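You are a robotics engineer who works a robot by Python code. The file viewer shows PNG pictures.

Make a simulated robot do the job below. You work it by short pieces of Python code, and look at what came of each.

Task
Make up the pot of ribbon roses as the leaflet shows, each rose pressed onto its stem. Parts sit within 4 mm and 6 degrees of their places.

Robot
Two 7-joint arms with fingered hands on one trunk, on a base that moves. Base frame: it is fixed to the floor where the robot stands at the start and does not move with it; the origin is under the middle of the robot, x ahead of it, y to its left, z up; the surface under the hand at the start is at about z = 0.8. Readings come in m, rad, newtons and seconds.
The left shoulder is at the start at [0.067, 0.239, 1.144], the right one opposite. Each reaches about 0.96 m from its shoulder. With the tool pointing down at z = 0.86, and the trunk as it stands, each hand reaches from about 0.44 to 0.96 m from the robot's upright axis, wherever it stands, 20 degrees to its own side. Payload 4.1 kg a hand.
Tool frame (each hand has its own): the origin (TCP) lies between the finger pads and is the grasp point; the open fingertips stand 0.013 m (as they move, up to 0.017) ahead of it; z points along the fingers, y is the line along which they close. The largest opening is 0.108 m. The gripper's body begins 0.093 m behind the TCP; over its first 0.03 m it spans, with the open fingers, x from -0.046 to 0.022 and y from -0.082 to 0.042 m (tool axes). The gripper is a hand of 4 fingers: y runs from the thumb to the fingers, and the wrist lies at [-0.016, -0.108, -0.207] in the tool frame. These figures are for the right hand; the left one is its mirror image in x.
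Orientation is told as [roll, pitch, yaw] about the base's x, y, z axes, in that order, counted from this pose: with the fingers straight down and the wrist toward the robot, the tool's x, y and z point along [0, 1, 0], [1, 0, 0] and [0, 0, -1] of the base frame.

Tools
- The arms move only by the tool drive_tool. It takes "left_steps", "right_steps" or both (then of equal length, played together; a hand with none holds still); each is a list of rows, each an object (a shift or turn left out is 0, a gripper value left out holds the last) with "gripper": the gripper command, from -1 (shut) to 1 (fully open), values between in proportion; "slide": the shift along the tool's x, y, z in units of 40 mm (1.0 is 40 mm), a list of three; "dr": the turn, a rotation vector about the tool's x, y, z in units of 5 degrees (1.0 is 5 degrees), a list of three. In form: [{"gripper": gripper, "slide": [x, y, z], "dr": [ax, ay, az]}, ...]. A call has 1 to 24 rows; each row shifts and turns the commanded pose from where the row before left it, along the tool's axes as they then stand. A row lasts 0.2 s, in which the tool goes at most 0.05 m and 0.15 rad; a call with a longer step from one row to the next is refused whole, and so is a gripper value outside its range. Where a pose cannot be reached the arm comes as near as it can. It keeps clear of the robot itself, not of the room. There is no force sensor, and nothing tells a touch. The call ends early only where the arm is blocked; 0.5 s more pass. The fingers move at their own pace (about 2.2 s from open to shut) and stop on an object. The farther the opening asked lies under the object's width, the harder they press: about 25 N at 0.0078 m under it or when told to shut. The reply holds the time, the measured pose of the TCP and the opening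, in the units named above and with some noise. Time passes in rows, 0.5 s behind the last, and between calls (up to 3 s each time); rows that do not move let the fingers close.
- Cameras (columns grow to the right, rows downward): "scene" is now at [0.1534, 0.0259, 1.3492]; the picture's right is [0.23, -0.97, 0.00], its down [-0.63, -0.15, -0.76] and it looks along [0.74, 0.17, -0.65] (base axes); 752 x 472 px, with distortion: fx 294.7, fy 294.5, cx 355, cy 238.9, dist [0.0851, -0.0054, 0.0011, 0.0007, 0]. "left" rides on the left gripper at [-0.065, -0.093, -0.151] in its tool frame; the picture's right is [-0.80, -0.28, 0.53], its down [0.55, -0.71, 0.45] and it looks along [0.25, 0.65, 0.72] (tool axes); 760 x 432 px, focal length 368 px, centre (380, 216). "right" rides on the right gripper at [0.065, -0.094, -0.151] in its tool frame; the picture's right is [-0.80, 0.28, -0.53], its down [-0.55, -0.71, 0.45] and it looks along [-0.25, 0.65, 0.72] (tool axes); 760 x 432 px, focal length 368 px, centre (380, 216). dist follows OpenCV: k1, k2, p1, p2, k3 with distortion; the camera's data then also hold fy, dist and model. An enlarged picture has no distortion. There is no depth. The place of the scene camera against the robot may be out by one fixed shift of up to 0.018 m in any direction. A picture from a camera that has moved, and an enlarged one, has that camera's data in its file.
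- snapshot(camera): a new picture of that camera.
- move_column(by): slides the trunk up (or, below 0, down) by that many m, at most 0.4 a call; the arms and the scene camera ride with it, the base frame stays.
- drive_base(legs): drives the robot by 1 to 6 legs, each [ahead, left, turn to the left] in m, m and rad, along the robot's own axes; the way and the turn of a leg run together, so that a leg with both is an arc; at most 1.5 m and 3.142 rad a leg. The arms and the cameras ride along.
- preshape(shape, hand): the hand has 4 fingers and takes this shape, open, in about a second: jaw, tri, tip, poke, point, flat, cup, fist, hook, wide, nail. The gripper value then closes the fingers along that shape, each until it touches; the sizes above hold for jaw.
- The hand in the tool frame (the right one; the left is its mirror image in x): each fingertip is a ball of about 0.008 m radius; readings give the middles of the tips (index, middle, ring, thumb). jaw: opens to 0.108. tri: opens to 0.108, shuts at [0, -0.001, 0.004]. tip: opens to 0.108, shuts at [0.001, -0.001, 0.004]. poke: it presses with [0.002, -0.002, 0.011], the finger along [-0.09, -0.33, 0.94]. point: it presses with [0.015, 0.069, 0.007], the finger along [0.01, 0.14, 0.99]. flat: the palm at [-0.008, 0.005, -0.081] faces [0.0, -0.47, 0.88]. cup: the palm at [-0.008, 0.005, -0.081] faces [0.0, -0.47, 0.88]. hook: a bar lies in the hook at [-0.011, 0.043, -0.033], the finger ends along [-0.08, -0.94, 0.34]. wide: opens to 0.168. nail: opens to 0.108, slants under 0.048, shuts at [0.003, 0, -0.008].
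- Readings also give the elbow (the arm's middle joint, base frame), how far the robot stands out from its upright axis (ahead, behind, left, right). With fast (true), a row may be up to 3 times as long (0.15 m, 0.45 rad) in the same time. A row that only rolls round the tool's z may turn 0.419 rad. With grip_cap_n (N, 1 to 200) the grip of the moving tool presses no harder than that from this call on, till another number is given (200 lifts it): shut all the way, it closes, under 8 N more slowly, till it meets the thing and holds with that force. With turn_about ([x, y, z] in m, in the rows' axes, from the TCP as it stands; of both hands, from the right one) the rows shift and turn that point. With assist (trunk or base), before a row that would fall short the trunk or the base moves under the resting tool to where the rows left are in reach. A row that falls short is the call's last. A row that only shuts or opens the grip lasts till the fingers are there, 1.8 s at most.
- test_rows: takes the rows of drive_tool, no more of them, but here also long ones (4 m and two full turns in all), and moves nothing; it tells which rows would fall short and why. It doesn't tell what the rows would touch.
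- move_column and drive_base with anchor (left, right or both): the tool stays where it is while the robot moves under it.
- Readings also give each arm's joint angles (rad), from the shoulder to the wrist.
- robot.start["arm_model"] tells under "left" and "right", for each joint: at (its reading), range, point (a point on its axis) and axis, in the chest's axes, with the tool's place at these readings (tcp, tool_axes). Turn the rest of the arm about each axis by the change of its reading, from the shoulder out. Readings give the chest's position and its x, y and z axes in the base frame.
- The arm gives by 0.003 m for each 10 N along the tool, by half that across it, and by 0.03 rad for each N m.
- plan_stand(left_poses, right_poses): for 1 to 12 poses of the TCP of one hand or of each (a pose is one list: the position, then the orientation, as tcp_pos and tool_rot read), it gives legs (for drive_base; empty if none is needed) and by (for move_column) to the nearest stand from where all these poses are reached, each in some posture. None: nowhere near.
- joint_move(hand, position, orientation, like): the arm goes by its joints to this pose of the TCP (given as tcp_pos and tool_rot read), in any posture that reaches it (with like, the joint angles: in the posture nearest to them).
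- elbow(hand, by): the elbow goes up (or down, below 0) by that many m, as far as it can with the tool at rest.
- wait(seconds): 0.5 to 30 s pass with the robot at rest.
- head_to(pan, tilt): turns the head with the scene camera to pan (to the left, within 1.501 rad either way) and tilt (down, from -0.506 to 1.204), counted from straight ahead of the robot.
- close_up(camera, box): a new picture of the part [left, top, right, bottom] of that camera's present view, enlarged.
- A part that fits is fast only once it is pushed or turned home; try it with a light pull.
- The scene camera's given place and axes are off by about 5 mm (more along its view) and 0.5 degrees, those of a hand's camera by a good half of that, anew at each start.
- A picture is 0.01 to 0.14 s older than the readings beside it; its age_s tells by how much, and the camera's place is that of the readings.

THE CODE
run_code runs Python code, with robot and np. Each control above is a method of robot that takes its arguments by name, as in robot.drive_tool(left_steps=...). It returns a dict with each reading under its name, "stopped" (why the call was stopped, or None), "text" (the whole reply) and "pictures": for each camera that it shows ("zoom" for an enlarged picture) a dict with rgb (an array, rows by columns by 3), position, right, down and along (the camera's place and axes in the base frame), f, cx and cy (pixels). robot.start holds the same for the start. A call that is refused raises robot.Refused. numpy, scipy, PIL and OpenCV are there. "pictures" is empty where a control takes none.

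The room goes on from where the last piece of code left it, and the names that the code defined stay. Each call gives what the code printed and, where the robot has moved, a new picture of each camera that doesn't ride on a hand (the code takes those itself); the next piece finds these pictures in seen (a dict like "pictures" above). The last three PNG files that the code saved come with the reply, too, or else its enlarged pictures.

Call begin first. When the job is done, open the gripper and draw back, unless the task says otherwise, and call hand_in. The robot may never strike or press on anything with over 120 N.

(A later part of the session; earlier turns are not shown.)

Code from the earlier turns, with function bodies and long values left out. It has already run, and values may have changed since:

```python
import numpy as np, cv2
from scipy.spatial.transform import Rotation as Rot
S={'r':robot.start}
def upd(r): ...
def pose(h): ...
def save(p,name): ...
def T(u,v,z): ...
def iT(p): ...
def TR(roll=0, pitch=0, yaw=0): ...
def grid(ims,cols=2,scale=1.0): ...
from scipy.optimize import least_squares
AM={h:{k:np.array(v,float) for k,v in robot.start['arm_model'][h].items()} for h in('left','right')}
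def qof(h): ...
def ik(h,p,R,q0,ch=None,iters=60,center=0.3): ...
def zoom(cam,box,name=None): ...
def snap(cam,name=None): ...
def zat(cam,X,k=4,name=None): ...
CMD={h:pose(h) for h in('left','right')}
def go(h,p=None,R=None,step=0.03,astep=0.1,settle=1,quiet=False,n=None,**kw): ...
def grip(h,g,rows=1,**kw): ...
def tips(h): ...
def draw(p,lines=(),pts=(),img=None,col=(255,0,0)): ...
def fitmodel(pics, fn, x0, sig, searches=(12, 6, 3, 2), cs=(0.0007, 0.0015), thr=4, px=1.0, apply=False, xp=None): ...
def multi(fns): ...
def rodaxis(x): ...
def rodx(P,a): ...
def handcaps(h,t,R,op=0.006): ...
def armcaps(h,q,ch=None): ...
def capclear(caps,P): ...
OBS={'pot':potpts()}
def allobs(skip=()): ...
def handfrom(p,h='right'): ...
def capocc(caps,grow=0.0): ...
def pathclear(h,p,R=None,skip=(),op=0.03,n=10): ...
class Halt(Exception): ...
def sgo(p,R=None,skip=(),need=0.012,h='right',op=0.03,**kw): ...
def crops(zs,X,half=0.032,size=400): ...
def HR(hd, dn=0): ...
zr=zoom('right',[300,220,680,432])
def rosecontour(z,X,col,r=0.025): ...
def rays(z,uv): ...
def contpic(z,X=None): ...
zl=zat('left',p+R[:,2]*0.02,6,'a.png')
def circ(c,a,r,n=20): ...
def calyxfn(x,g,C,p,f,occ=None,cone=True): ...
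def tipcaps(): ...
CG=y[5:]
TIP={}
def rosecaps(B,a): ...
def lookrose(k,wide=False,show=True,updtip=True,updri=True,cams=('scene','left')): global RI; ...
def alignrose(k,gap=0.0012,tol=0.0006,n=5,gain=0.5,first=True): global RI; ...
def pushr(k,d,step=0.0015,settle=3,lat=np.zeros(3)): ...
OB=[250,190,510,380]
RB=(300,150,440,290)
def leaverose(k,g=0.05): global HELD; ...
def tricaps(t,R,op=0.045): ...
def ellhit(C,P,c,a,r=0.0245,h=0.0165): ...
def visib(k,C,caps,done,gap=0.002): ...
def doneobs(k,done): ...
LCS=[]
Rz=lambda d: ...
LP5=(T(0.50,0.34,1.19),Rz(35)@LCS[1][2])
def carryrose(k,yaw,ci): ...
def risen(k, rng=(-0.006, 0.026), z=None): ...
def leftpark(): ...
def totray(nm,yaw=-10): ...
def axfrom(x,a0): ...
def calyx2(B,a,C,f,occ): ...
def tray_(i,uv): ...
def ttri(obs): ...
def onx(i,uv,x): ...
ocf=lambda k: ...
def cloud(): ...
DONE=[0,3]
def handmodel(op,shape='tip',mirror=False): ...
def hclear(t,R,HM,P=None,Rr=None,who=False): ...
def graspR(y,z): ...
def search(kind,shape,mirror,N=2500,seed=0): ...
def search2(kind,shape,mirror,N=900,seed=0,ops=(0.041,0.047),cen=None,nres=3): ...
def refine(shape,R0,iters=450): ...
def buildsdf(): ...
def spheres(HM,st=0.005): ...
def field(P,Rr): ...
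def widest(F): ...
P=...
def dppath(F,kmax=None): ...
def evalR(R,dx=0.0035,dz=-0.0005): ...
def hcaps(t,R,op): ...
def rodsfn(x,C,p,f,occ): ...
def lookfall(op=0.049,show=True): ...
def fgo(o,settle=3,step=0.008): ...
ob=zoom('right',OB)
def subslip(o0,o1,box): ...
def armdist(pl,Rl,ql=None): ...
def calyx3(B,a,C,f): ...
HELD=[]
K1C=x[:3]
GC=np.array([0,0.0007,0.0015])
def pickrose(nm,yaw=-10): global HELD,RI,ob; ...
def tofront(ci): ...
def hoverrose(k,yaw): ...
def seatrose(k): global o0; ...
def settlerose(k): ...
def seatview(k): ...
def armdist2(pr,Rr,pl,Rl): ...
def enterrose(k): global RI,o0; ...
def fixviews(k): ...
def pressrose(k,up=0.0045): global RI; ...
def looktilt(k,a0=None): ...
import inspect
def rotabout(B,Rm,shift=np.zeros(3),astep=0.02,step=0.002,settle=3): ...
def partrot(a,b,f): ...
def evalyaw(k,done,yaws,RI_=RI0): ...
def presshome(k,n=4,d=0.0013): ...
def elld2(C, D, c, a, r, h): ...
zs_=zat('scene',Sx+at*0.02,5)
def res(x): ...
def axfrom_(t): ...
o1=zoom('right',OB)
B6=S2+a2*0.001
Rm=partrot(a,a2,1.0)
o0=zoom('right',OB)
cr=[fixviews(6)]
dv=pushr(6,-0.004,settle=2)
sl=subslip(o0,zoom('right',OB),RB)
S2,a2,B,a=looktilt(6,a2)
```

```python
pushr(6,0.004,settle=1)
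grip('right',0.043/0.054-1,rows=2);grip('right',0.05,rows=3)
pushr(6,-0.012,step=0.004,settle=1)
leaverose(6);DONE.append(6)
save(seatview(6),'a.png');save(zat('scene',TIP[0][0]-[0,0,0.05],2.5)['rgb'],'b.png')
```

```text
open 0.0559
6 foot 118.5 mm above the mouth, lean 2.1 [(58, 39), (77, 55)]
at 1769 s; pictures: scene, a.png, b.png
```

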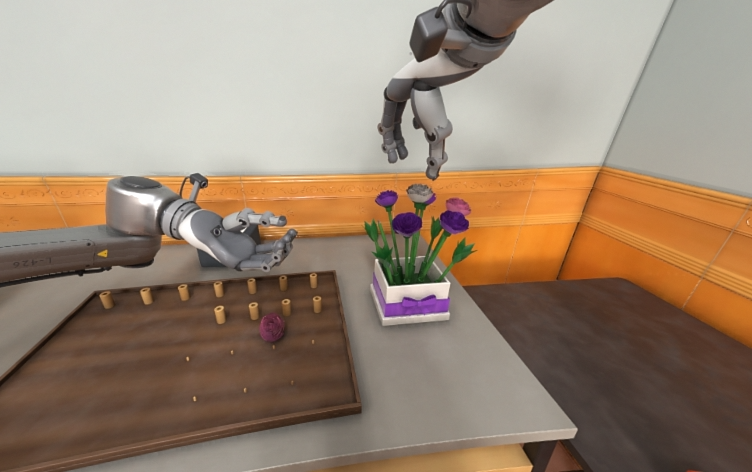

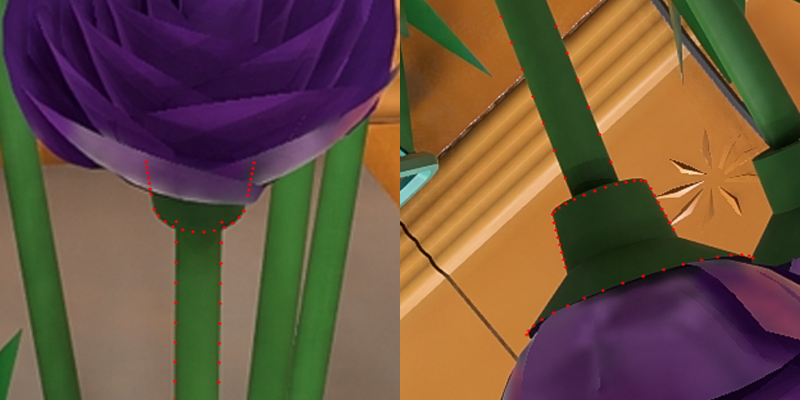

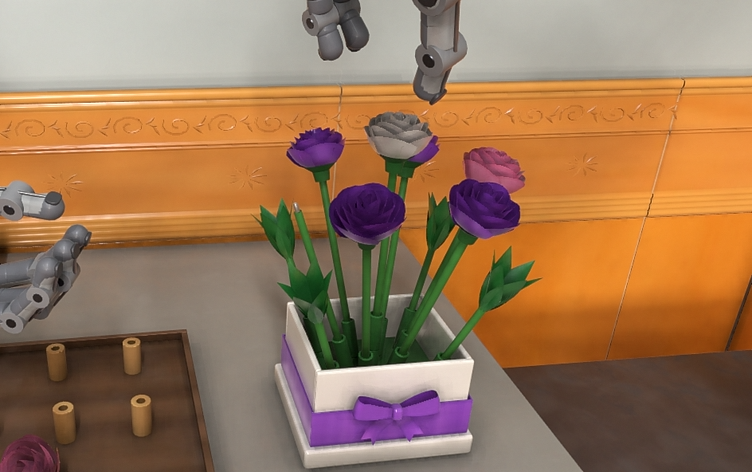

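```python
print(K1C,iT(K1C))
KZ=[zat('scene',K1C,6),zat('left',K1C,3)]
save(grid([KZ[0]['rgb'][:432,:752],KZ[1]['rgb'][:,:752]],2,1),'a.png')
```

```text
[0.5741 0.0986 0.829 ] [ 0.5821 -0.0232  0.829 ]
at 1769 s; pictures: a.png
```

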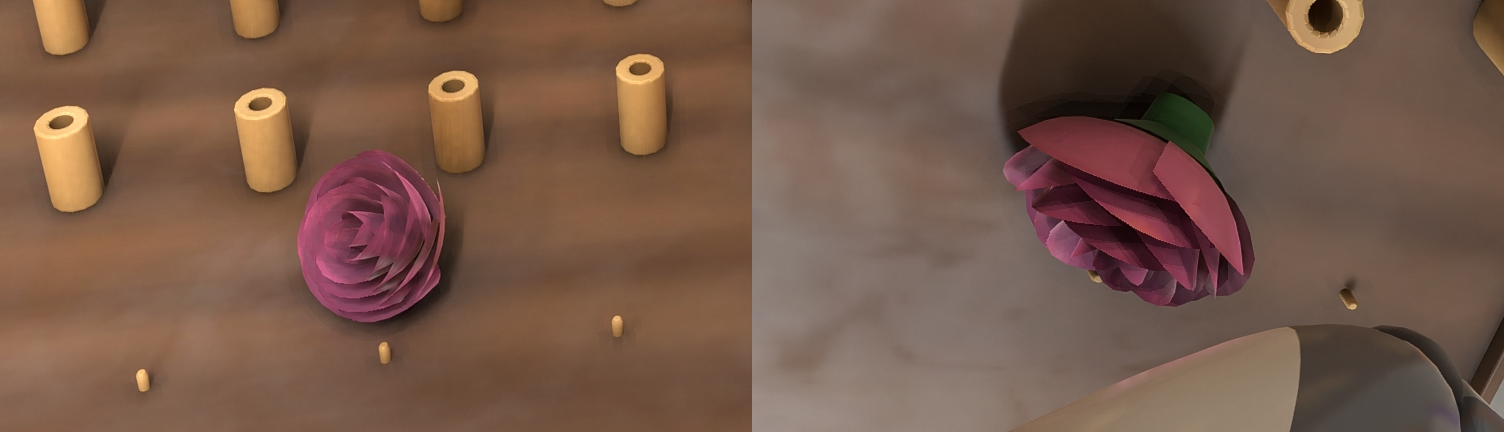

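```python
def axis_ha(hd,el): return T(np.cos(el)*np.cos(hd),np.cos(el)*np.sin(hd),np.sin(el))
def fitlying(zs,c0,hd0,el0=0.58,prior_el=True):
    Cs=[rosecontour(z,c0,'pink',0.028) for z in zs];Ds=[rays(z,C) for z,C in zip(zs,Cs)]
    def res(x):
        a=axis_ha(x[3],x[4]);e=np.concatenate([elld2(z['position'],D,x[:3],a,0.0238,0.0133) for z,D in zip(zs,Ds)])/0.001
        return np.r_[np.sign(e)*np.sqrt(np.log1p(e*e)),(x[4]-0.58)/(0.05 if prior_el else 5)]
    x=least_squares(res,np.r_[c0,hd0,el0],x_scale=[.001]*3+[.05,.05]).x
    for z,C in zip(zs,Cs): z['cont']=C
    return x[:3],axis_ha(x[3],x[4]),np.degrees(x[3:]),np.median(np.abs(res(x)))
c,aK,ang,e=fitlying(KZ,K1C,np.radians(160),prior_el=False);print(iT(c),ang,e)
z=KZ[1];z['cs']=(0.0002,0.0004)
x1,info1=fitmodel([z],multi(lambda x,C,p,f:calyxfn(x,CG,C,p,f,None)),rodx(c-aK*0.027,aK),[.002,.002,.001,.3,.3],searches=(24,14,7,3));BK,aK2=rodaxis(x1);t=iT(aK2)
print(iT(BK),iT(BK+aK2*0.027),np.degrees([np.arctan2(t[1],t[0]),np.arcsin(t[2])]),[(i[1],i[2]) for i in info1])
save(np.hstack([crops([z],BK+aK2*0.01,half=0.03,size=432),draw(KZ[0],[],np.array([c,c+aK*0.013]),img=contpic(KZ[0]))[:432]]),'a.png')
```

```text
[ 0.5818 -0.0234  0.83  ] [144.8424  41.2616] 0.5101039409008632
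[ 0.5994 -0.036   0.8123] [ 0.583  -0.0235  0.8298] [142.7064  40.3238] [(26, 25)]
at 1769 s; pictures: a.png
```

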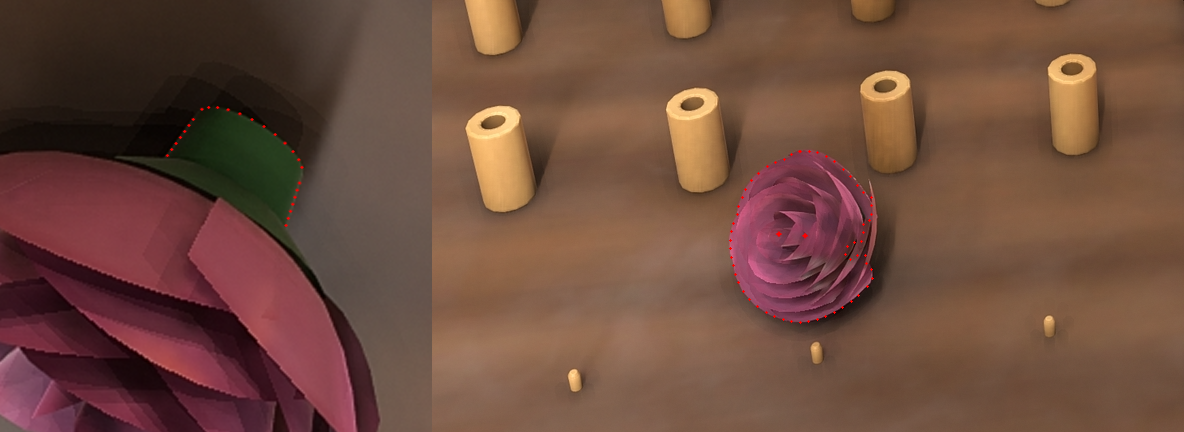

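```python
cK=T(0.5824,-0.0234,0.830);aK=axis_ha(np.radians(143.5),np.radians(41))
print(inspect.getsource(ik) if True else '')
m=robot.start['arm_model']['right']
print([ (j['range']) for j in (m['joints'] if 'joints' in m else m)] if not isinstance(m,dict) or 'joints' in m else m.keys())
print(qof('right'))
```

```text
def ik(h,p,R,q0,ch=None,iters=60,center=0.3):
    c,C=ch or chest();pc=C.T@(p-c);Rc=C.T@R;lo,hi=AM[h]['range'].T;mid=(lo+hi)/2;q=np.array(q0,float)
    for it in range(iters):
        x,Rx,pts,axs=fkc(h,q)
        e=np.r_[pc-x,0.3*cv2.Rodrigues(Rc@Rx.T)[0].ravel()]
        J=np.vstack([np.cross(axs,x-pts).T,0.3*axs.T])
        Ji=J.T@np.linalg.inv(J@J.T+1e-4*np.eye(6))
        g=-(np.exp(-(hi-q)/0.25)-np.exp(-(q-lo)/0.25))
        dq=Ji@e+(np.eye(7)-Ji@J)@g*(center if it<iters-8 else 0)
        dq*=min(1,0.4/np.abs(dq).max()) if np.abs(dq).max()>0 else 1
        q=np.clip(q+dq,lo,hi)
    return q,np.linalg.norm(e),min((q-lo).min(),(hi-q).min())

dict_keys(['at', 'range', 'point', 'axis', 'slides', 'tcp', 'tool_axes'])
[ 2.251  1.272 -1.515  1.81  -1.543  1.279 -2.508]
at 1769 s; pictures: none, as the robot has not moved
```

```python
print(AM['right']['range'].T,AM['left']['range'].T)
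rng=np.random.default_rng(0)
def multiq(h,p,R,n=10,ch=None):
    lo,hi=AM[h]['range'].T;out=[]
    for i in range(n):
        q0=qof(h) if i==0 else lo+(hi-lo)*(0.15+0.7*rng.random(7))
        q,e,m=ik(h,p,R,q0,ch,iters=35)
        if e<0.002: out.append((m,q))
    return sorted(out,key=lambda t:-t[0])
Rk=HR(-36.5,41);print(iT(Rk[:,2]),iT(-aK),iT(Rk[:,0]),iT(Rk[:,1]))
for roll in(0,-20,20,180):
    R=Rk@Rot.from_euler('z',roll,degrees=True).as_matrix();p=cK+aK*0.003
    o=multiq('right',p,R);print('right',roll,[(round(m,2),q.round(2).tolist()) for m,q in o[:2]], 'from current',ik('right',p,R,qof('right'),iters=50))
for roll in(0,180):
    R=Rk@Rot.from_euler('z',roll,degrees=True).as_matrix();p=cK+aK*0.003
    o=multiq('left',p,R);print('left',roll,[(round(m,2),q.round(2).tolist()) for m,q in o[:2]])
```

```text
[[-1.1519 -0.4014 -2.5656  0.0349 -2.8623 -2.0071 -3.002 ]
 [ 2.9671  2.5656  2.5656  2.5133  2.8623  2.0071  3.002 ]] [[-1.1519 -0.4014 -2.5656  0.0349 -2.8623 -2.0071 -3.002 ]
 [ 2.9671  2.5656  2.5656  2.5133  2.8623  2.0071  3.002 ]]
[ 0.6067 -0.4489 -0.6561] [ 0.6067 -0.4489 -0.6561] [ 0.5274 -0.3902  0.7547] [-0.5948 -0.8039  0.    ]
right 0 [(np.float64(0.17), [2.19, -0.13, -2.04, 1.28, 2.14, -1.84, -2.35]), (np.float64(0.17), [2.19, -0.13, -2.03, 1.28, 2.14, -1.84, -2.35])] from current (array([ 2.1444, -0.1415, -2.2059,  0.8853, -1.0763,  1.8899,  0.3905]), np.float64(3.260541871072589e-16), np.float64(0.11725348665611635))
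right -20 [(np.float64(0.14), [2.22, -0.18, -2.09, 1.35, 2.04, -1.87, -2.61]), (np.float64(0.1), [2.18, -0.19, -2.23, 0.94, -1.2, 1.91, 0.12])] from current (array([ 2.1805, -0.1932, -2.2357,  0.9411, -1.1936,  1.9081,  0.1151]), np.float64(2.498001805406602e-16), np.float64(0.09899430969854284))
right 20 [(np.float64(0.18), [2.11, -0.06, -2.12, 0.89, -1.02, 1.83, 0.7])] from current (array([ 2.1152, -0.0591, -2.136 ,  0.8961, -1.0019,  1.82  ,  0.6954]), np.float64(8.777083671441753e-17), np.float64(0.1870829001225296))
right 180 [(np.float64(0.64), [2.13, 0.4, -1.8, 1.87, -2.22, 1.22, -2.17]), (np.float64(0.36), [1.84, 0.48, -1.78, 2.16, 0.61, -1.48, 1.08])] from current (array([ 2.1351,  0.3937, -1.8074,  1.8694, -2.2214,  1.2083, -2.1626]), np.float64(1.962615573354719e-16), np.float64(0.6409227591909734))
left 0 [(np.float64(0.68), [1.04, 1.1, -1.01, 1.83, -1.03, 0.73, 1.24]), (np.float64(0.63), [1.27, 1.19, -1.37, 1.88, -0.74, 0.54, 1.02])]
left 180 [(np.float64(0.3), [2.16, 0.66, -2.06, 2.22, -2.3, 1.32, 0.33]), (np.float64(0.29), [2.08, 0.71, -1.97, 2.22, -2.32, 1.39, 0.25])]
at 1769 s; pictures: none, as the robot has not moved
```

```python
RK=HR(-36.5,41)@Rot.from_euler('z',180,degrees=True).as_matrix()
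footK=T(0.599,-0.0358,0.8123);pK=footK+aK*0.0305
for d in(0,0.03,0.08):
    p=pK+aK*d;q=ik('right',p,RK,qof('right'),iters=50)[0];caps=tricaps(p,RK,0.062)+armcaps('right',q)
    print(d,q.round(2),'obs',round(capclear(caps,allobs(['K1']))*1000),'floor',round((min(min(a[2],b[2])-r for a,b,r in tricaps(p,RK,0.062))-0.808)*1000),[armdist2(p,RK,L[1],L[2]) for L in LCS],[(iT(a).round(2).tolist(),iT(b).round(2).tolist(),r) for a,b,r in armcaps('right',q)])
print(iT(LP5[0]),[iT(L[1]).round(3) for L in LCS])
print(iT(OBS['sock']).round(3)[:60:4] if len(OBS['sock']) else 0)
```

```text
0 [ 2.14  0.39 -1.81  1.87 -2.22  1.21 -2.16] obs 14 floor 5 [62, 21, -12, -36, 48] [([0.18, -0.31, 1.07], [0.41, -0.27, 1.2], 0.07), ([0.41, -0.27, 1.2], [0.44, -0.17, 1.16], 0.065), ([0.44, -0.17, 1.16], [0.4, -0.02, 0.98], 0.048), ([0.4, -0.02, 0.98], [0.45, -0.02, 0.95], 0.05)]
0.03 [ 2.18  0.38 -1.77  1.88 -2.16  1.23 -2.17] obs 33 floor 25 [64, 26, -3, -34, 49] [([0.18, -0.31, 1.08], [0.4, -0.26, 1.22], 0.07), ([0.4, -0.26, 1.22], [0.42, -0.16, 1.17], 0.065), ([0.42, -0.16, 1.17], [0.38, -0.01, 1.0], 0.048), ([0.38, -0.01, 1.0], [0.43, -0.0, 0.97], 0.05)]
0.08 [ 2.26  0.36 -1.71  1.87 -2.06  1.27 -2.19] obs 79 floor 57 [79, 37, 3, -41, 55] [([0.17, -0.31, 1.09], [0.38, -0.24, 1.24], 0.07), ([0.38, -0.24, 1.24], [0.4, -0.14, 1.2], 0.065), ([0.4, -0.14, 1.2], [0.35, 0.01, 1.03], 0.048), ([0.35, 0.01, 1.03], [0.4, 0.02, 1.0], 0.05)]
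[0.5  0.34 1.19] [array([ 0.632, -0.065,  1.023]), array([ 0.597, -0.058,  1.009]), array([ 0.558, -0.076,  0.996]), array([ 0.524, -0.088,  0.984]), array([ 0.597, -0.053,  1.044])]
[[ 0.639  0.084  0.838]
 [ 0.644  0.071  0.838]
 [ 0.631  0.014  0.838]
 [ 0.641 -0.036  0.838]
 [ 0.646 -0.049  0.838]
 [ 0.633 -0.106  0.838]
 [ 0.727 -0.091  0.838]
 [ 0.732 -0.104  0.838]
 [ 0.717 -0.035  0.838]
 [ 0.725  0.041  0.838]
 [ 0.729  0.028  0.838]
 [ 0.715  0.097  0.838]
 [ 0.723  0.173  0.838]
 [ 0.727  0.16   0.838]
 [ 0.713  0.229  0.838]]
at 1769 s; pictures: none, as the robot has not moved
```

```python
leftpark()
grip('right',0.15)
sgo(T(0.52,-0.12,1.12),TR(0,0,20),op=0.065,settle=0,quiet=True)
sgo(pK+aK*0.10+[0,0,0.08],RK,op=0.065,settle=0,quiet=True,step=0.02,astep=0.08)
sgo(pK+aK*0.07,op=0.065,settle=3,step=0.02)
print(qof('right'))
z=snap('right');save(draw(z,[],np.array([cK,footK])),'a.png')
```

```text
[ 2.253  0.379 -1.724  1.899 -2.077  1.258 -2.169]
at 1782 s; pictures: scene, a.png
```

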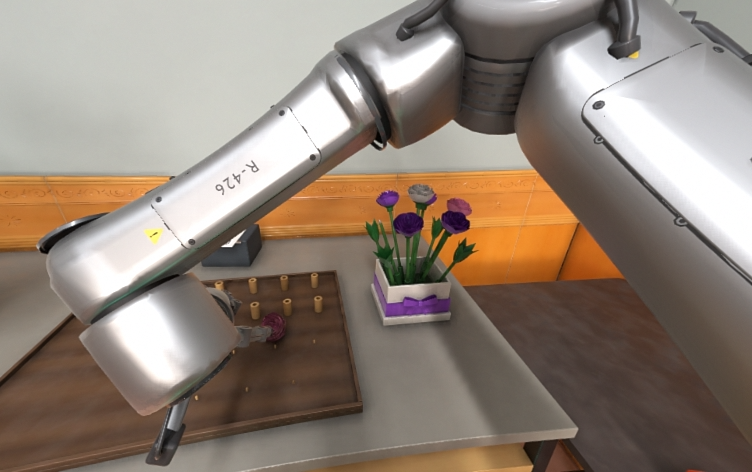

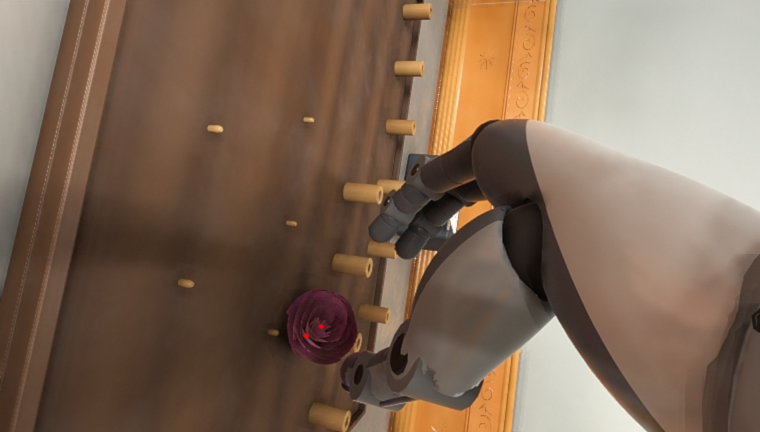

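```python
cam,pl,Rl=LCS[0]
way=[T(0.60,0.17,1.12),pl]
p0=CMD['left'][0]
for w in way:
    print([round(armdist(p0+(w-p0)*s,Rl)*1000) for s in np.linspace(0,1,6)]);p0=w
```

```text
[171, 183, 182, 177, 170, 150]
[150, 115, 88, 77, 74, 75]
at 1782 s; pictures: none, as the robot has not moved
```

```python
sgo(way[0],Rl,h='left',need=0.03,settle=0,quiet=True);sgo(pl,h='left',need=0.03,settle=2,quiet=True)
sgo(pK+aK*0.035,op=0.065,settle=3,step=0.012,skip=['K1'])
zl=zat('left',cK,3);zr=zat('right',cK,3);zs_=zat('scene',cK,6)
def tipsw(h='right'):
    p,R=pose(h);return p+(tips(h)/1000)@R.T
P=np.vstack([tipsw()[[0,1,3]],cK,footK])
save(grid([draw(zl,[],P),draw(zr,[],P),draw(zs_,[],P)[:432,:752],snap('left')['rgb']],2,1),'a.png')
```

```text
Traceback (most recent call last):
  File "code314", line 2, in <module>
    sgo(way[0],Rl,h='left',need=0.03,settle=0,quiet=True);sgo(pl,h='left',need=0.03,settle=2,quiet=True)
    ~~~^^^^^^^^^^^^^^^^^^^^^^^^^^^^^^^^^^^^^^^^^^^^^^^^^^
  File "code105", line 13, in sgo
    if c<need: raise Halt('clearance %.1f mm'%(c*1000))
               ^^^^^^^^^^^^^^^^^^^^^^^^^^^^^^^^^^^^^^^^
Halt: clearance 26.0 mm
at 1782 s; pictures: none, as the robot has not moved
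```

```python
def whoclose(h,t,R,op=0.03):
    q=ik(h,t,R,qof(h),iters=25,center=0.05)[0];caps=handcaps(h,t,R,op)+armcaps(h,q)
    return sorted([(round(capclear(caps,v)*1000),k) for k,v in OBS.items()])[:3],round((min(min(a[2],b[2])-r for a,b,r in caps)-0.808)*1000)
print(HELD)
for w in [CMD['left'][0],way[0],T(0.58,0.15,1.12),pl]: print(iT(w).round(3),whoclose('left',w,Rl),round(pathclear('left',w,Rl)*1000))
```

```text
[]
[0.5  0.34 1.19] ([(88, 'leaflet'), (328, 'sock'), (375, 'box')], 171) 85
[0.6  0.17 1.12] ([(31, 'leaflet'), (194, 'box'), (203, 'sock')], 148) 26
[0.58 0.15 1.12] ([(45, 'leaflet'), (204, 'box'), (210, 'sock')], 149) 39
[ 0.632 -0.065  1.023] ([(92, 'sock'), (96, 'box'), (102, 'K1')], 120) 64
at 1782 s; pictures: none, as the robot has not moved
```

```python
way=[T(0.58,0.15,1.12),pl];p0=CMD['left'][0]
for w in way:
    ds=[round(armdist(p0+(w-p0)*s,Rl)*1000) for s in np.linspace(0,1,6)];p0=w;print(ds);assert min(ds)>45
sgo(way[0],Rl,h='left',need=0.03,settle=0,quiet=True);sgo(pl,h='left',need=0.03,settle=2,quiet=True)
sgo(pK+aK*0.035,op=0.065,settle=3,step=0.012,skip=['K1'])
zl=zat('left',cK,3);zr=zat('right',cK,3);zs_=zat('scene',cK,6)
def tipsw(h='right'):
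    p,R=pose(h);return p+(tips(h)/1000)@R.T
P=np.vstack([tipsw()[[0,1,3]],cK,footK])
save(grid([draw(zl,[],P),draw(zr,[],P),draw(zs_,[],P)[:432,:752],snap('left')['rgb']],2,1),'a.png')
```

```text
[171, 187, 186, 183, 153, 128]
[128, 98, 77, 71, 70, 75]
dev right [-2.8  1.4 -0.7] [1. 3. 1.]
at 1788 s; pictures: scene, a.png
```

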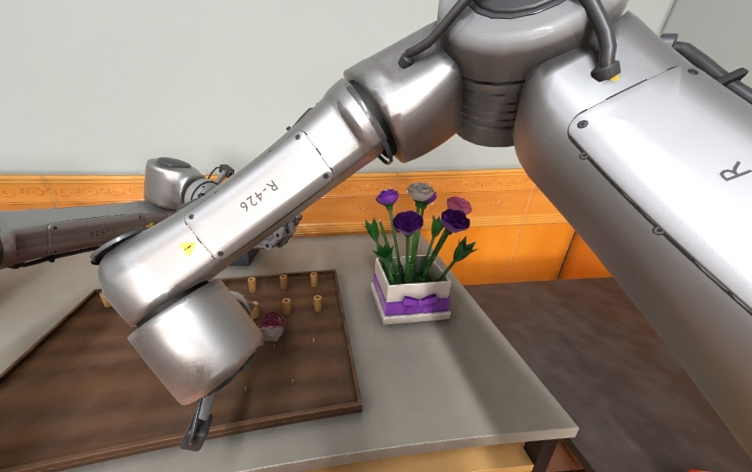

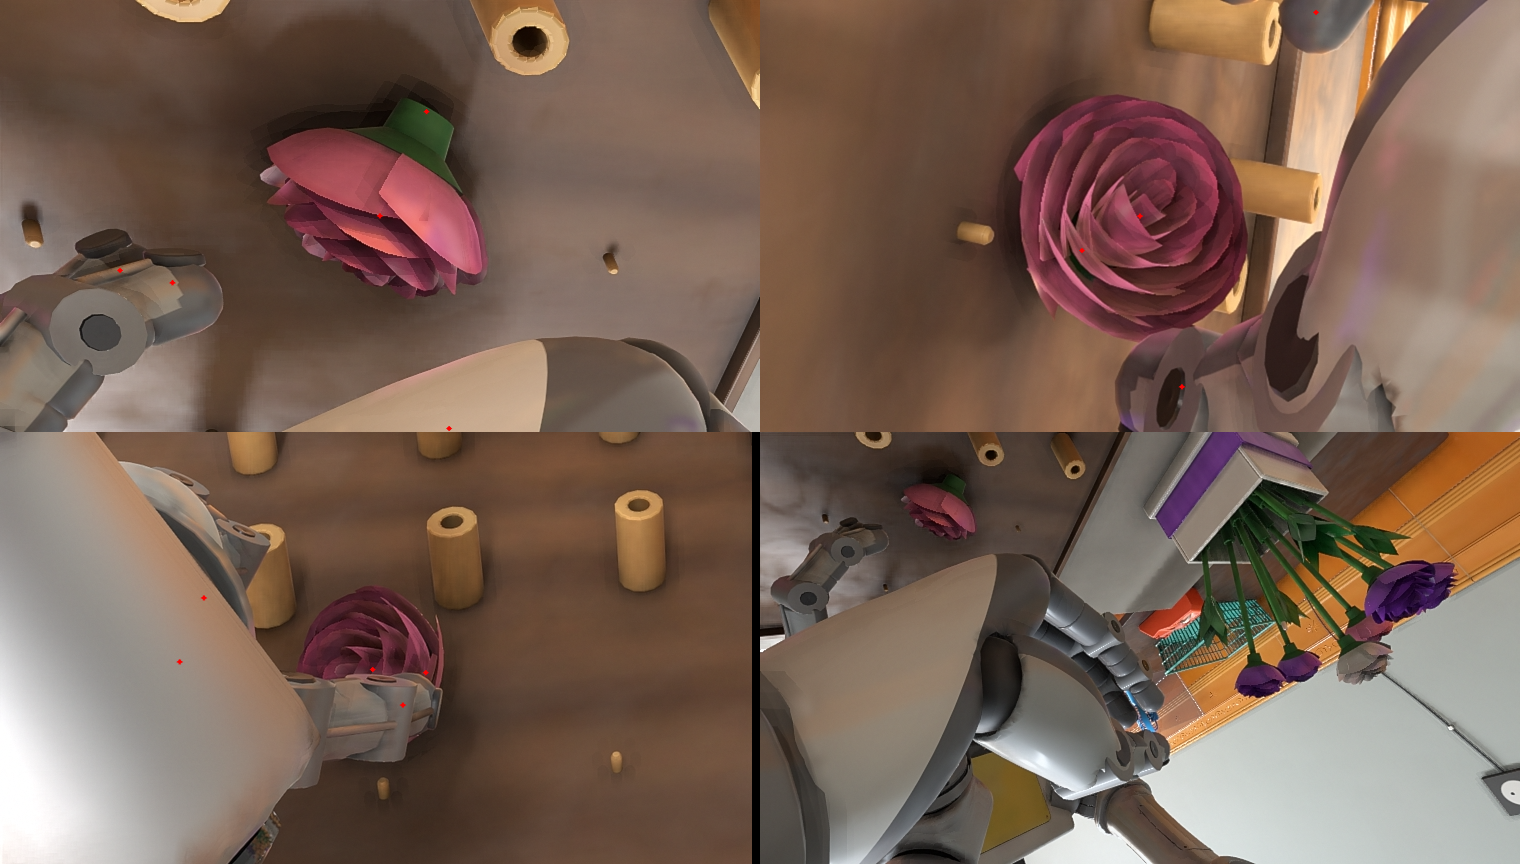

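```python
c,a_,ang,e=fitlying([zl,zr],cK,np.radians(143.5),0.71,prior_el=False);print(iT(c),ang,e)
zl['cs']=(0.0002,0.0004)
x1,info1=fitmodel([zl],multi(lambda x,C,p,f:calyxfn(x,CG,C,p,f,None)),rodx(c-aK*0.027,aK),[.002,.002,.001,.3,.3],searches=(24,14,7,3));BK,aK2=rodaxis(x1);t=iT(aK2)
print(iT(BK),iT(BK+aK2*0.0273),np.degrees([np.arctan2(t[1],t[0]),np.arcsin(t[2])]),[(i[1],i[2]) for i in info1])
t_,Rt=handfrom(zr);print('rel',(Rt.T@(c-t_)*1000).round(1),(Rt.T@(BK-t_)*1000).round(1),Rt.T@aK2,Rt.T@a_)
save(grid([contpic(zl,[c]),contpic(zr,[c])],2,1),'a.png');save(crops([zl],BK+aK2*0.01,half=0.03,size=432),'b.png')
```

```text
[ 0.5811 -0.0231  0.8298] [143.5012  44.5546] 0.6146316474602006
[ 0.5986 -0.0362  0.8122] [ 0.5796 -0.0245  0.828 ] [148.4624  35.2562] [(44, 38)]
rel [-1.3  0.1 39.5] [-2.5 -0.  67.5] [ 0.1019 -0.0705 -0.9923] [-0.0582 -0.     -0.9983]
at 1788 s; pictures: a.png, b.png
```

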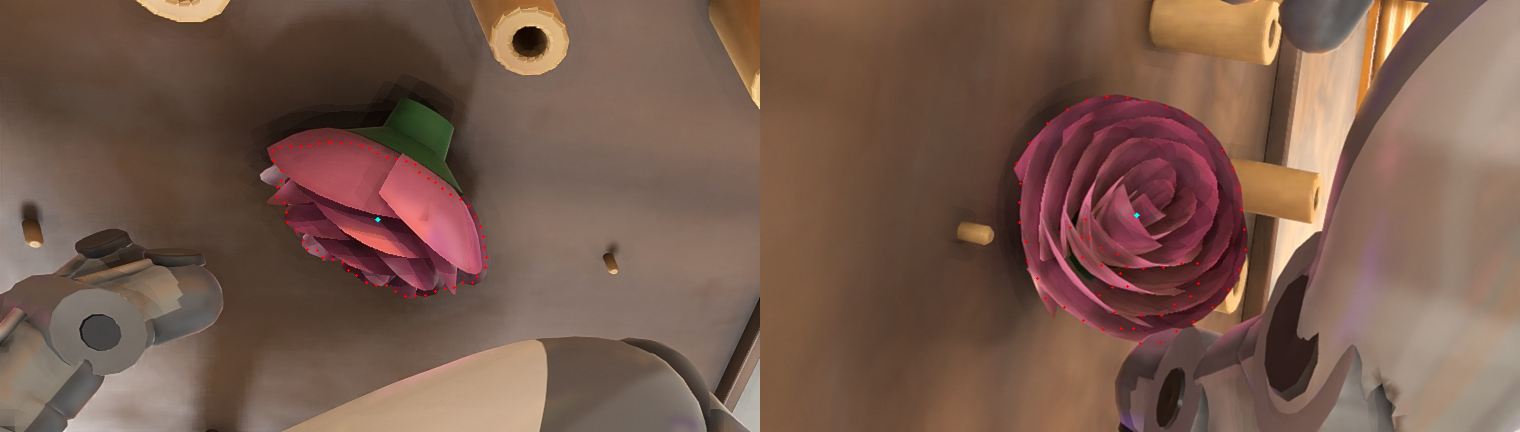

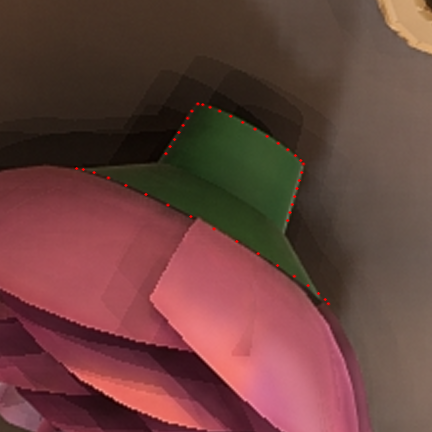

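```python
def measK():
    global zl,zr
    zl=zat('left',cK,3);zr=zat('right',cK,3)
    t_,Rt=handfrom(zr);return t_,Rt
cK=c.copy();rel=Rt.T@(c-t_)
sgo(CMD['right'][0]+RK@(rel-GC-[0,0,0.012]),op=0.065,settle=0,step=0.008,skip=['K1'],need=0.001,quiet=True)
sgo(CMD['right'][0]+RK@np.array([0,0,0.012]),op=0.065,settle=4,step=0.004,skip=['K1'],need=0.001,quiet=True)
t_,Rt=measK();pm=np.mean([upd(robot.wait(seconds=0.5))['right_tcp_pos'] for i in range(3)],0)
print('rel',(Rt.T@(cK-t_)*1000).round(1),(RK.T@(cK-pm)*1000).round(1),(RK.T@(BK-pm)*1000).round(1))
P=np.vstack([tipsw()[[0,1,3]],cK,BK]);oa=zoom('right',OB)
save(grid([draw(zl,[],P),draw(zr,[],P),oa['rgb'],ob['rgb']],2,1),'a.png')
```

```text
rel [0.6 0.4 2.5] [0.5 0.3 2.6] [-0.6  0.2 30.6]
at 1792 s; pictures: scene, a.png
```

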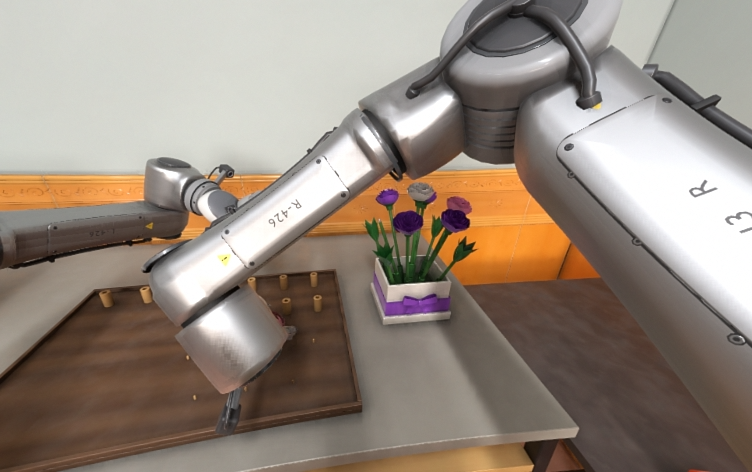

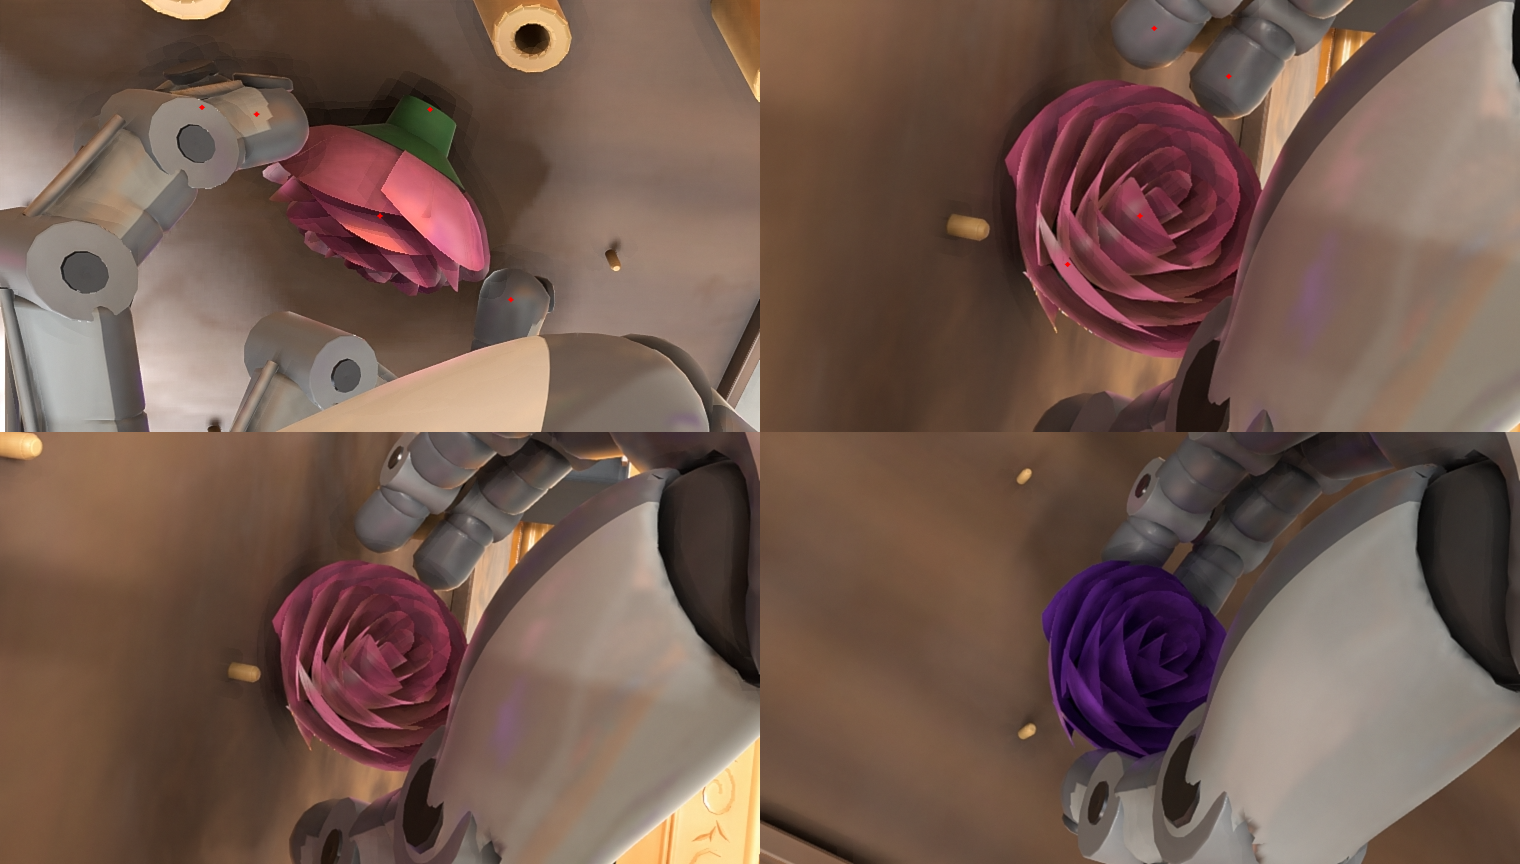

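```python
p=CMD['right'][0]+RK@np.array([0.0003,-0.0007,0.0011]);go('right',p+aK*0.003,step=0.003,settle=0,quiet=True);go('right',p,step=0.002,settle=3,quiet=True)
pm=np.mean([upd(robot.wait(seconds=0.5))['right_tcp_pos'] for i in range(3)],0);print((RK.T@(cK-pm)*1000).round(1),(RK.T@(BK-pm)*1000).round(1))
grip('right',-0.05,rows=2,grip_cap_n=5);oa=zoom('right',OB);l0=zat('left',cK,3)
r=grip('right',0.033/0.054-1,rows=7,grip_cap_n=5);ob=zoom('right',OB);l1=zat('left',cK,3);print(r['right_opening'],tips('right')[[0,1,3]].round(1).tolist(),subslip(oa,ob,RB))
save(grid([l0['rgb'],l1['rgb'],oa['rgb'],ob['rgb']],2,1),'a.png')
```

```text
[ 1.9  1.9 -0.5] [ 0.8  1.8 27.5]
0.0379 [[10.2, 26.8, 4.8], [-9.6, 26.9, 4.7], [-2.8, -27.2, 2.9]] (-4.7, 0.0, 0.89)
at 1798 s; pictures: scene, a.png
```

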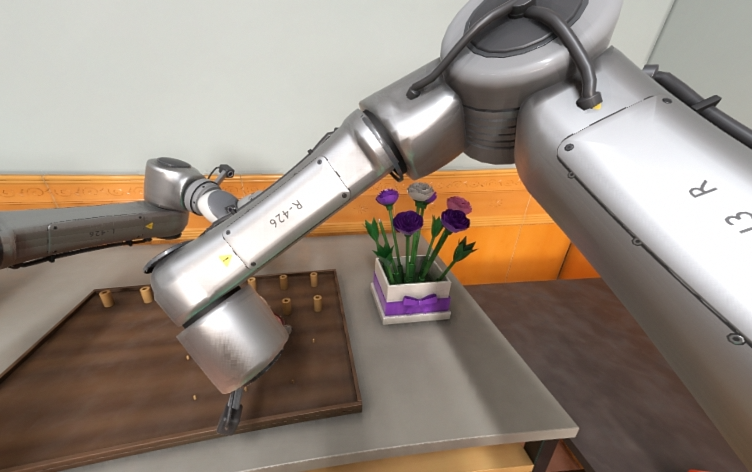

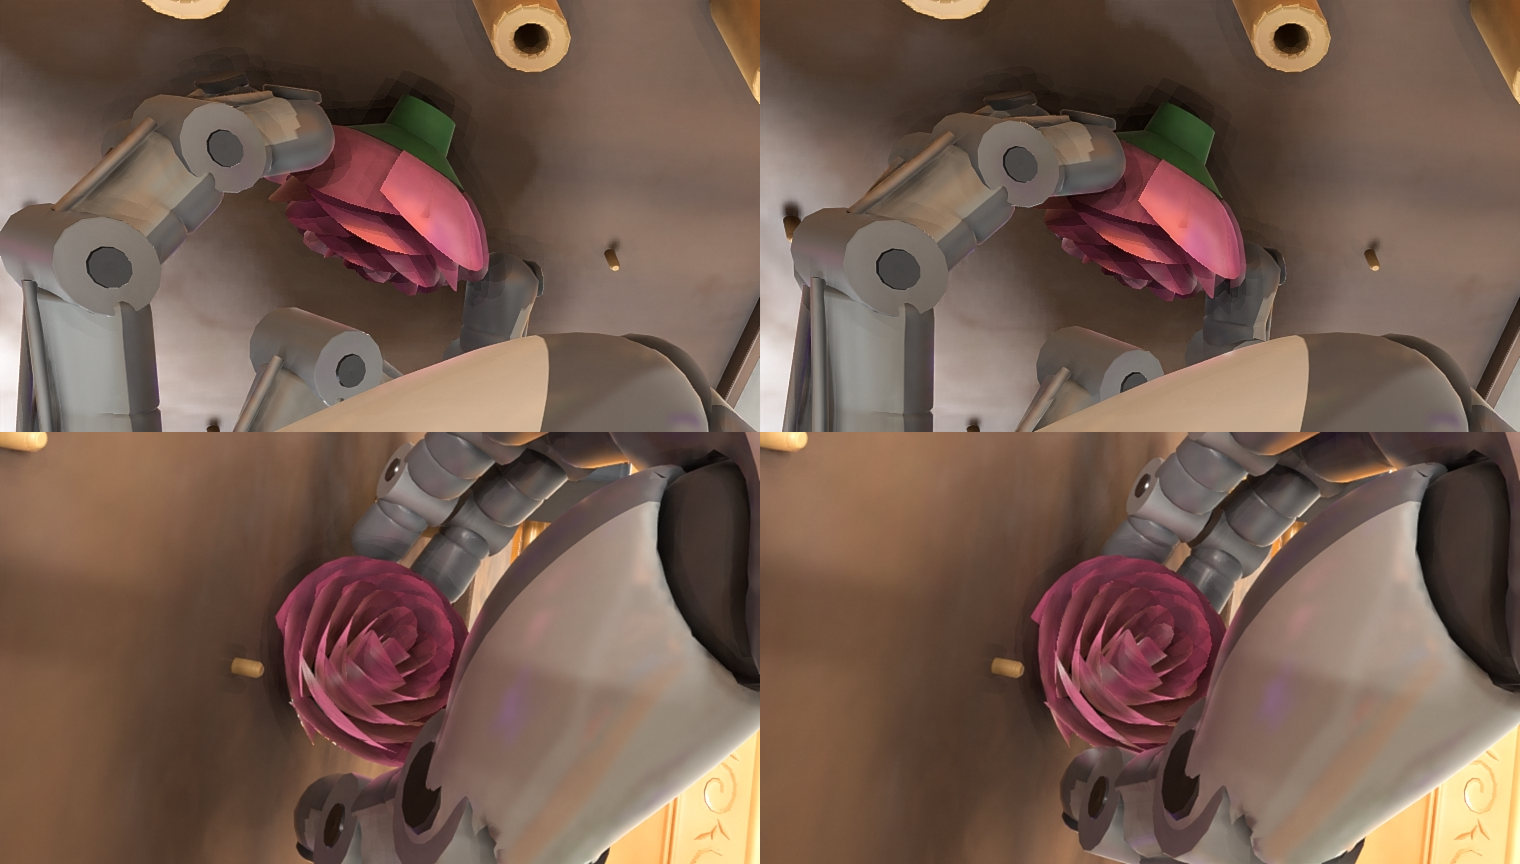

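```python
grip('right',-0.02,rows=4)
for it in range(4):
    pm=np.mean([upd(robot.wait(seconds=0.5))['right_tcp_pos'] for i in range(3)],0);rel=RK.T@(cK-pm);print((rel*1000).round(1))
    er=rel-np.array([0.0,0.0005,0.0018])
    if abs(er[2])<0.0006 and np.linalg.norm(er[:2])<0.0013: break
    go('right',CMD['right'][0]+RK@er*0.8,step=0.0015,settle=3,quiet=True)
oa=zoom('right',OB);l0=zat('left',cK,3)
save(grid([draw(l0,[],np.vstack([tipsw()[[0,1,3]],cK,BK])),oa['rgb']],2,1),'a.png')
```

```text
[ 1.9  1.9 -0.5]
[-0.1 -1.2  3.1]
[-0.9 -0.2  2. ]
at 1807 s; pictures: scene, a.png
```

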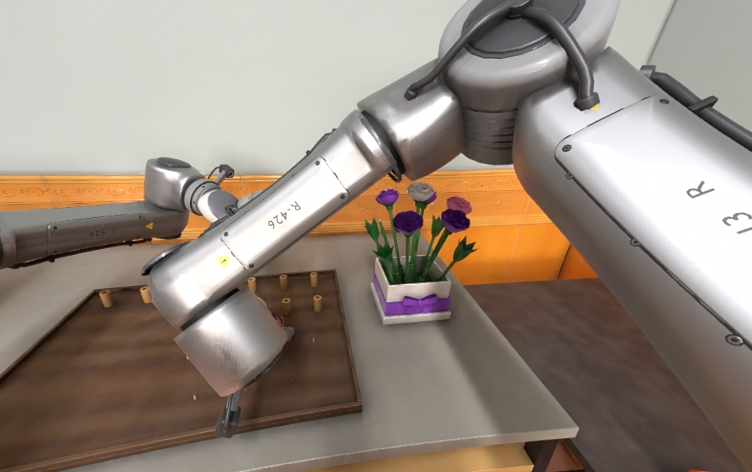

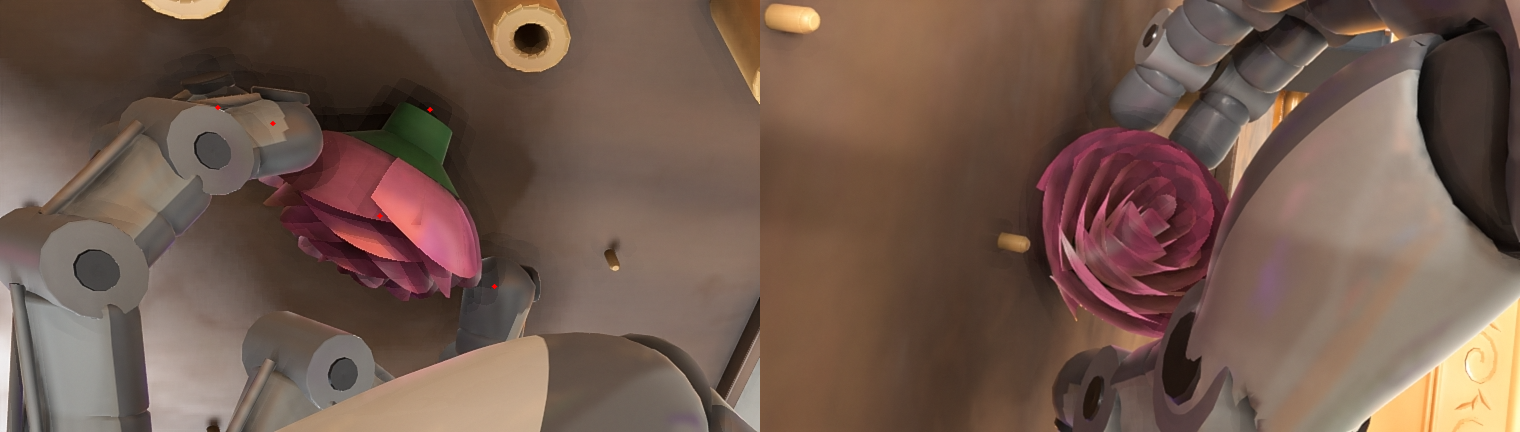

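```python
def refitK():
    global BK,cK,aKm
    zl=zat('left',cK,3);zl['cs']=(0.0002,0.0004)
    x1,info1=fitmodel([zl],multi(lambda x,C,p,f:calyxfn(x,CG,C,p,f,capocc(tipcaps(),0.001))),rodx(BK,aK2),[.002,.002,.0003,.06,.06],searches=(14,7,3));B_,a_=rodaxis(x1);t=iT(a_)
    print(iT(B_).round(4),np.degrees([np.arctan2(t[1],t[0]),np.arcsin(t[2])]).round(1),[(i[1],i[2]) for i in info1]);return B_,a_,zl
B_,a_,zl=refitK()
dc=(B_+a_*0.0273)-(BK+aK2*0.0273);print('centre moved (tool)',(RK.T@dc*1000).round(1),'foot',(RK.T@(B_-BK)*1000).round(1))
pm=np.mean([upd(robot.wait(seconds=0.5))['right_tcp_pos'] for i in range(3)],0);print((RK.T@(cK+dc-pm)*1000).round(1),(RK.T@(B_-pm)*1000).round(1))
save(crops([zl],B_+a_*0.01,half=0.03,size=432),'b.png')
```

```text
[ 0.5965 -0.0357  0.8123] [148.  34.] [(42, 37)]
centre moved (tool) [ 1.8 -0.7 -1.5] foot [ 1.2 -0.8 -1.6]
[ 0.9 -0.9  0.5] [-0.7 -1.1 28.4]
at 1809 s; pictures: scene, b.png
```

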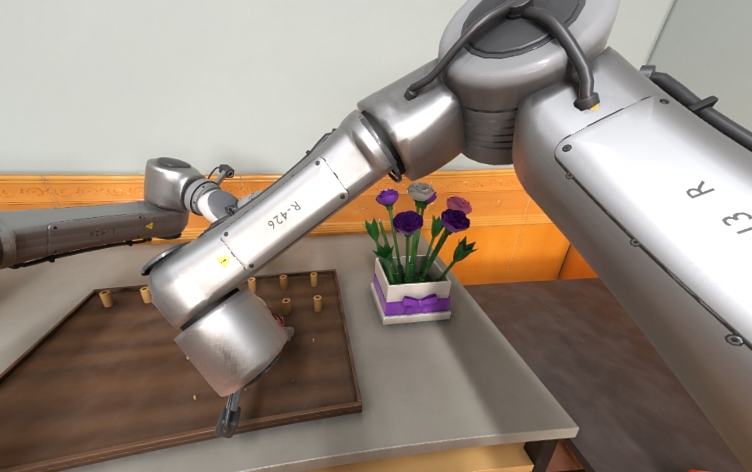

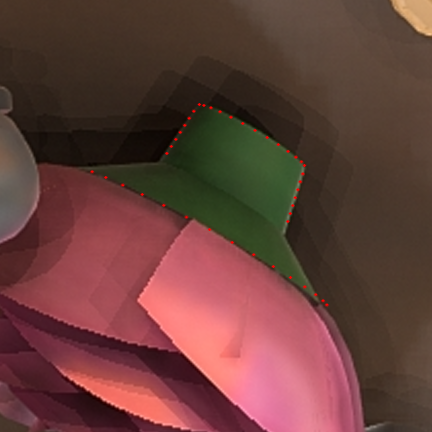

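```python
cK=cK+dc;BK=B_;aK2=a_
RK2=HR(-34.5,38.5)@Rot.from_euler('z',180,degrees=True).as_matrix();aK=-RK2[:,2]
er=RK2.T@(cK-pm)-np.array([0.0,0.0005,0.0018])
go('right',CMD['right'][0]+RK2@er*0.7,RK2,step=0.0015,astep=0.02,settle=3,quiet=True);RK=RK2
for it in range(5):
    pm=np.mean([upd(robot.wait(seconds=0.5))['right_tcp_pos'] for i in range(3)],0);rel=RK.T@(cK-pm);print((rel*1000).round(1))
    er=rel-np.array([0.0,0.0005,0.0018])
    if abs(er[2])<0.0006 and np.linalg.norm(er[:2])<0.0012: break
    go('right',CMD['right'][0]+RK@er*0.55,step=0.0015,settle=3,quiet=True)
B_,a_,zl=refitK();print((RK.T@(B_-pm)*1000).round(1),RK.T@a_)
```

```text
[1.4 0.9 0.4]
[0.6 1.8 1.9]
[-1.1 -0.3  1.8]
[0.4 2.2 1.9]
[-1.6  0.1  1. ]
[ 0.5965 -0.0356  0.8124] [148.2  33.7] [(44, 39)]
[-2.  -0.8 29. ] [ 0.0829 -0.0386 -0.9958]
at 1822 s; pictures: scene, 3683_zoom.png
```

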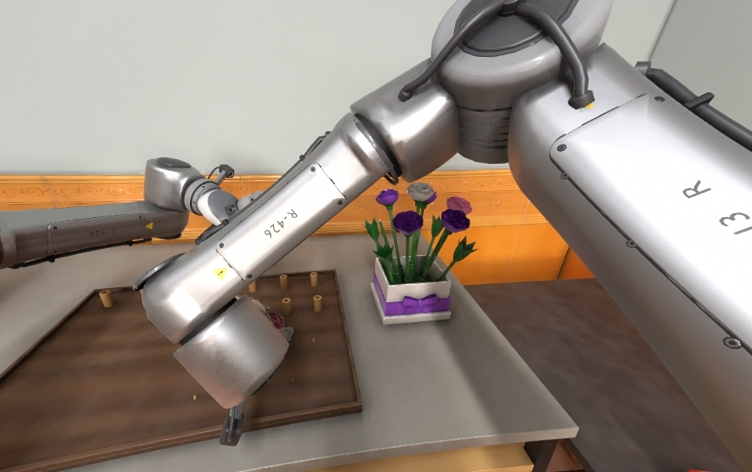

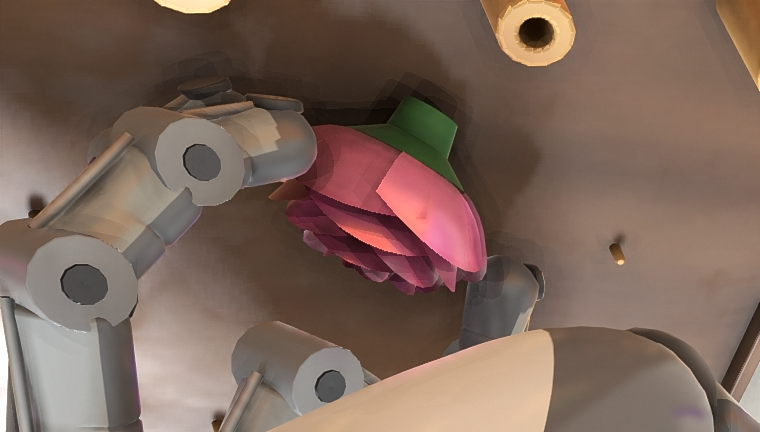

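```python
for it in range(4):
    pm=np.mean([upd(robot.wait(seconds=0.5))['right_tcp_pos'] for i in range(3)],0);rel=RK.T@(cK-pm);print((rel*1000).round(1))
    er=rel-np.array([0.0,0.0005,0.0018])
    if abs(er[2])<0.0007 and np.linalg.norm(er[:2])<0.002: break
    go('right',CMD['right'][0]+RK@(er*[0.2,0.2,0.7]),step=0.0015,settle=3,quiet=True)
else: raise Halt('not placed')
oa=zoom('right',OB);l0=zat('left',cK,3)
r=grip('right',0.033/0.054-1,rows=7,grip_cap_n=5);ob=zoom('right',OB);l1=zat('left',cK,3);print(r['right_opening'],tips('right')[[0,1,3]].round(1).tolist(),subslip(oa,ob,RB))
save(grid([l0['rgb'],l1['rgb'],oa['rgb'],ob['rgb']],2,1),'a.png')
```

```text
[0.5 0.6 2.8]
[0.3 0.3 1.2]
0.0396 [[9.9, 25.6, 4.0], [-9.2, 27.4, 3.0], [-2.2, -29.0, 2.8]] (1.3, 0.6, 0.93)
at 1828 s; pictures: scene, a.png
```

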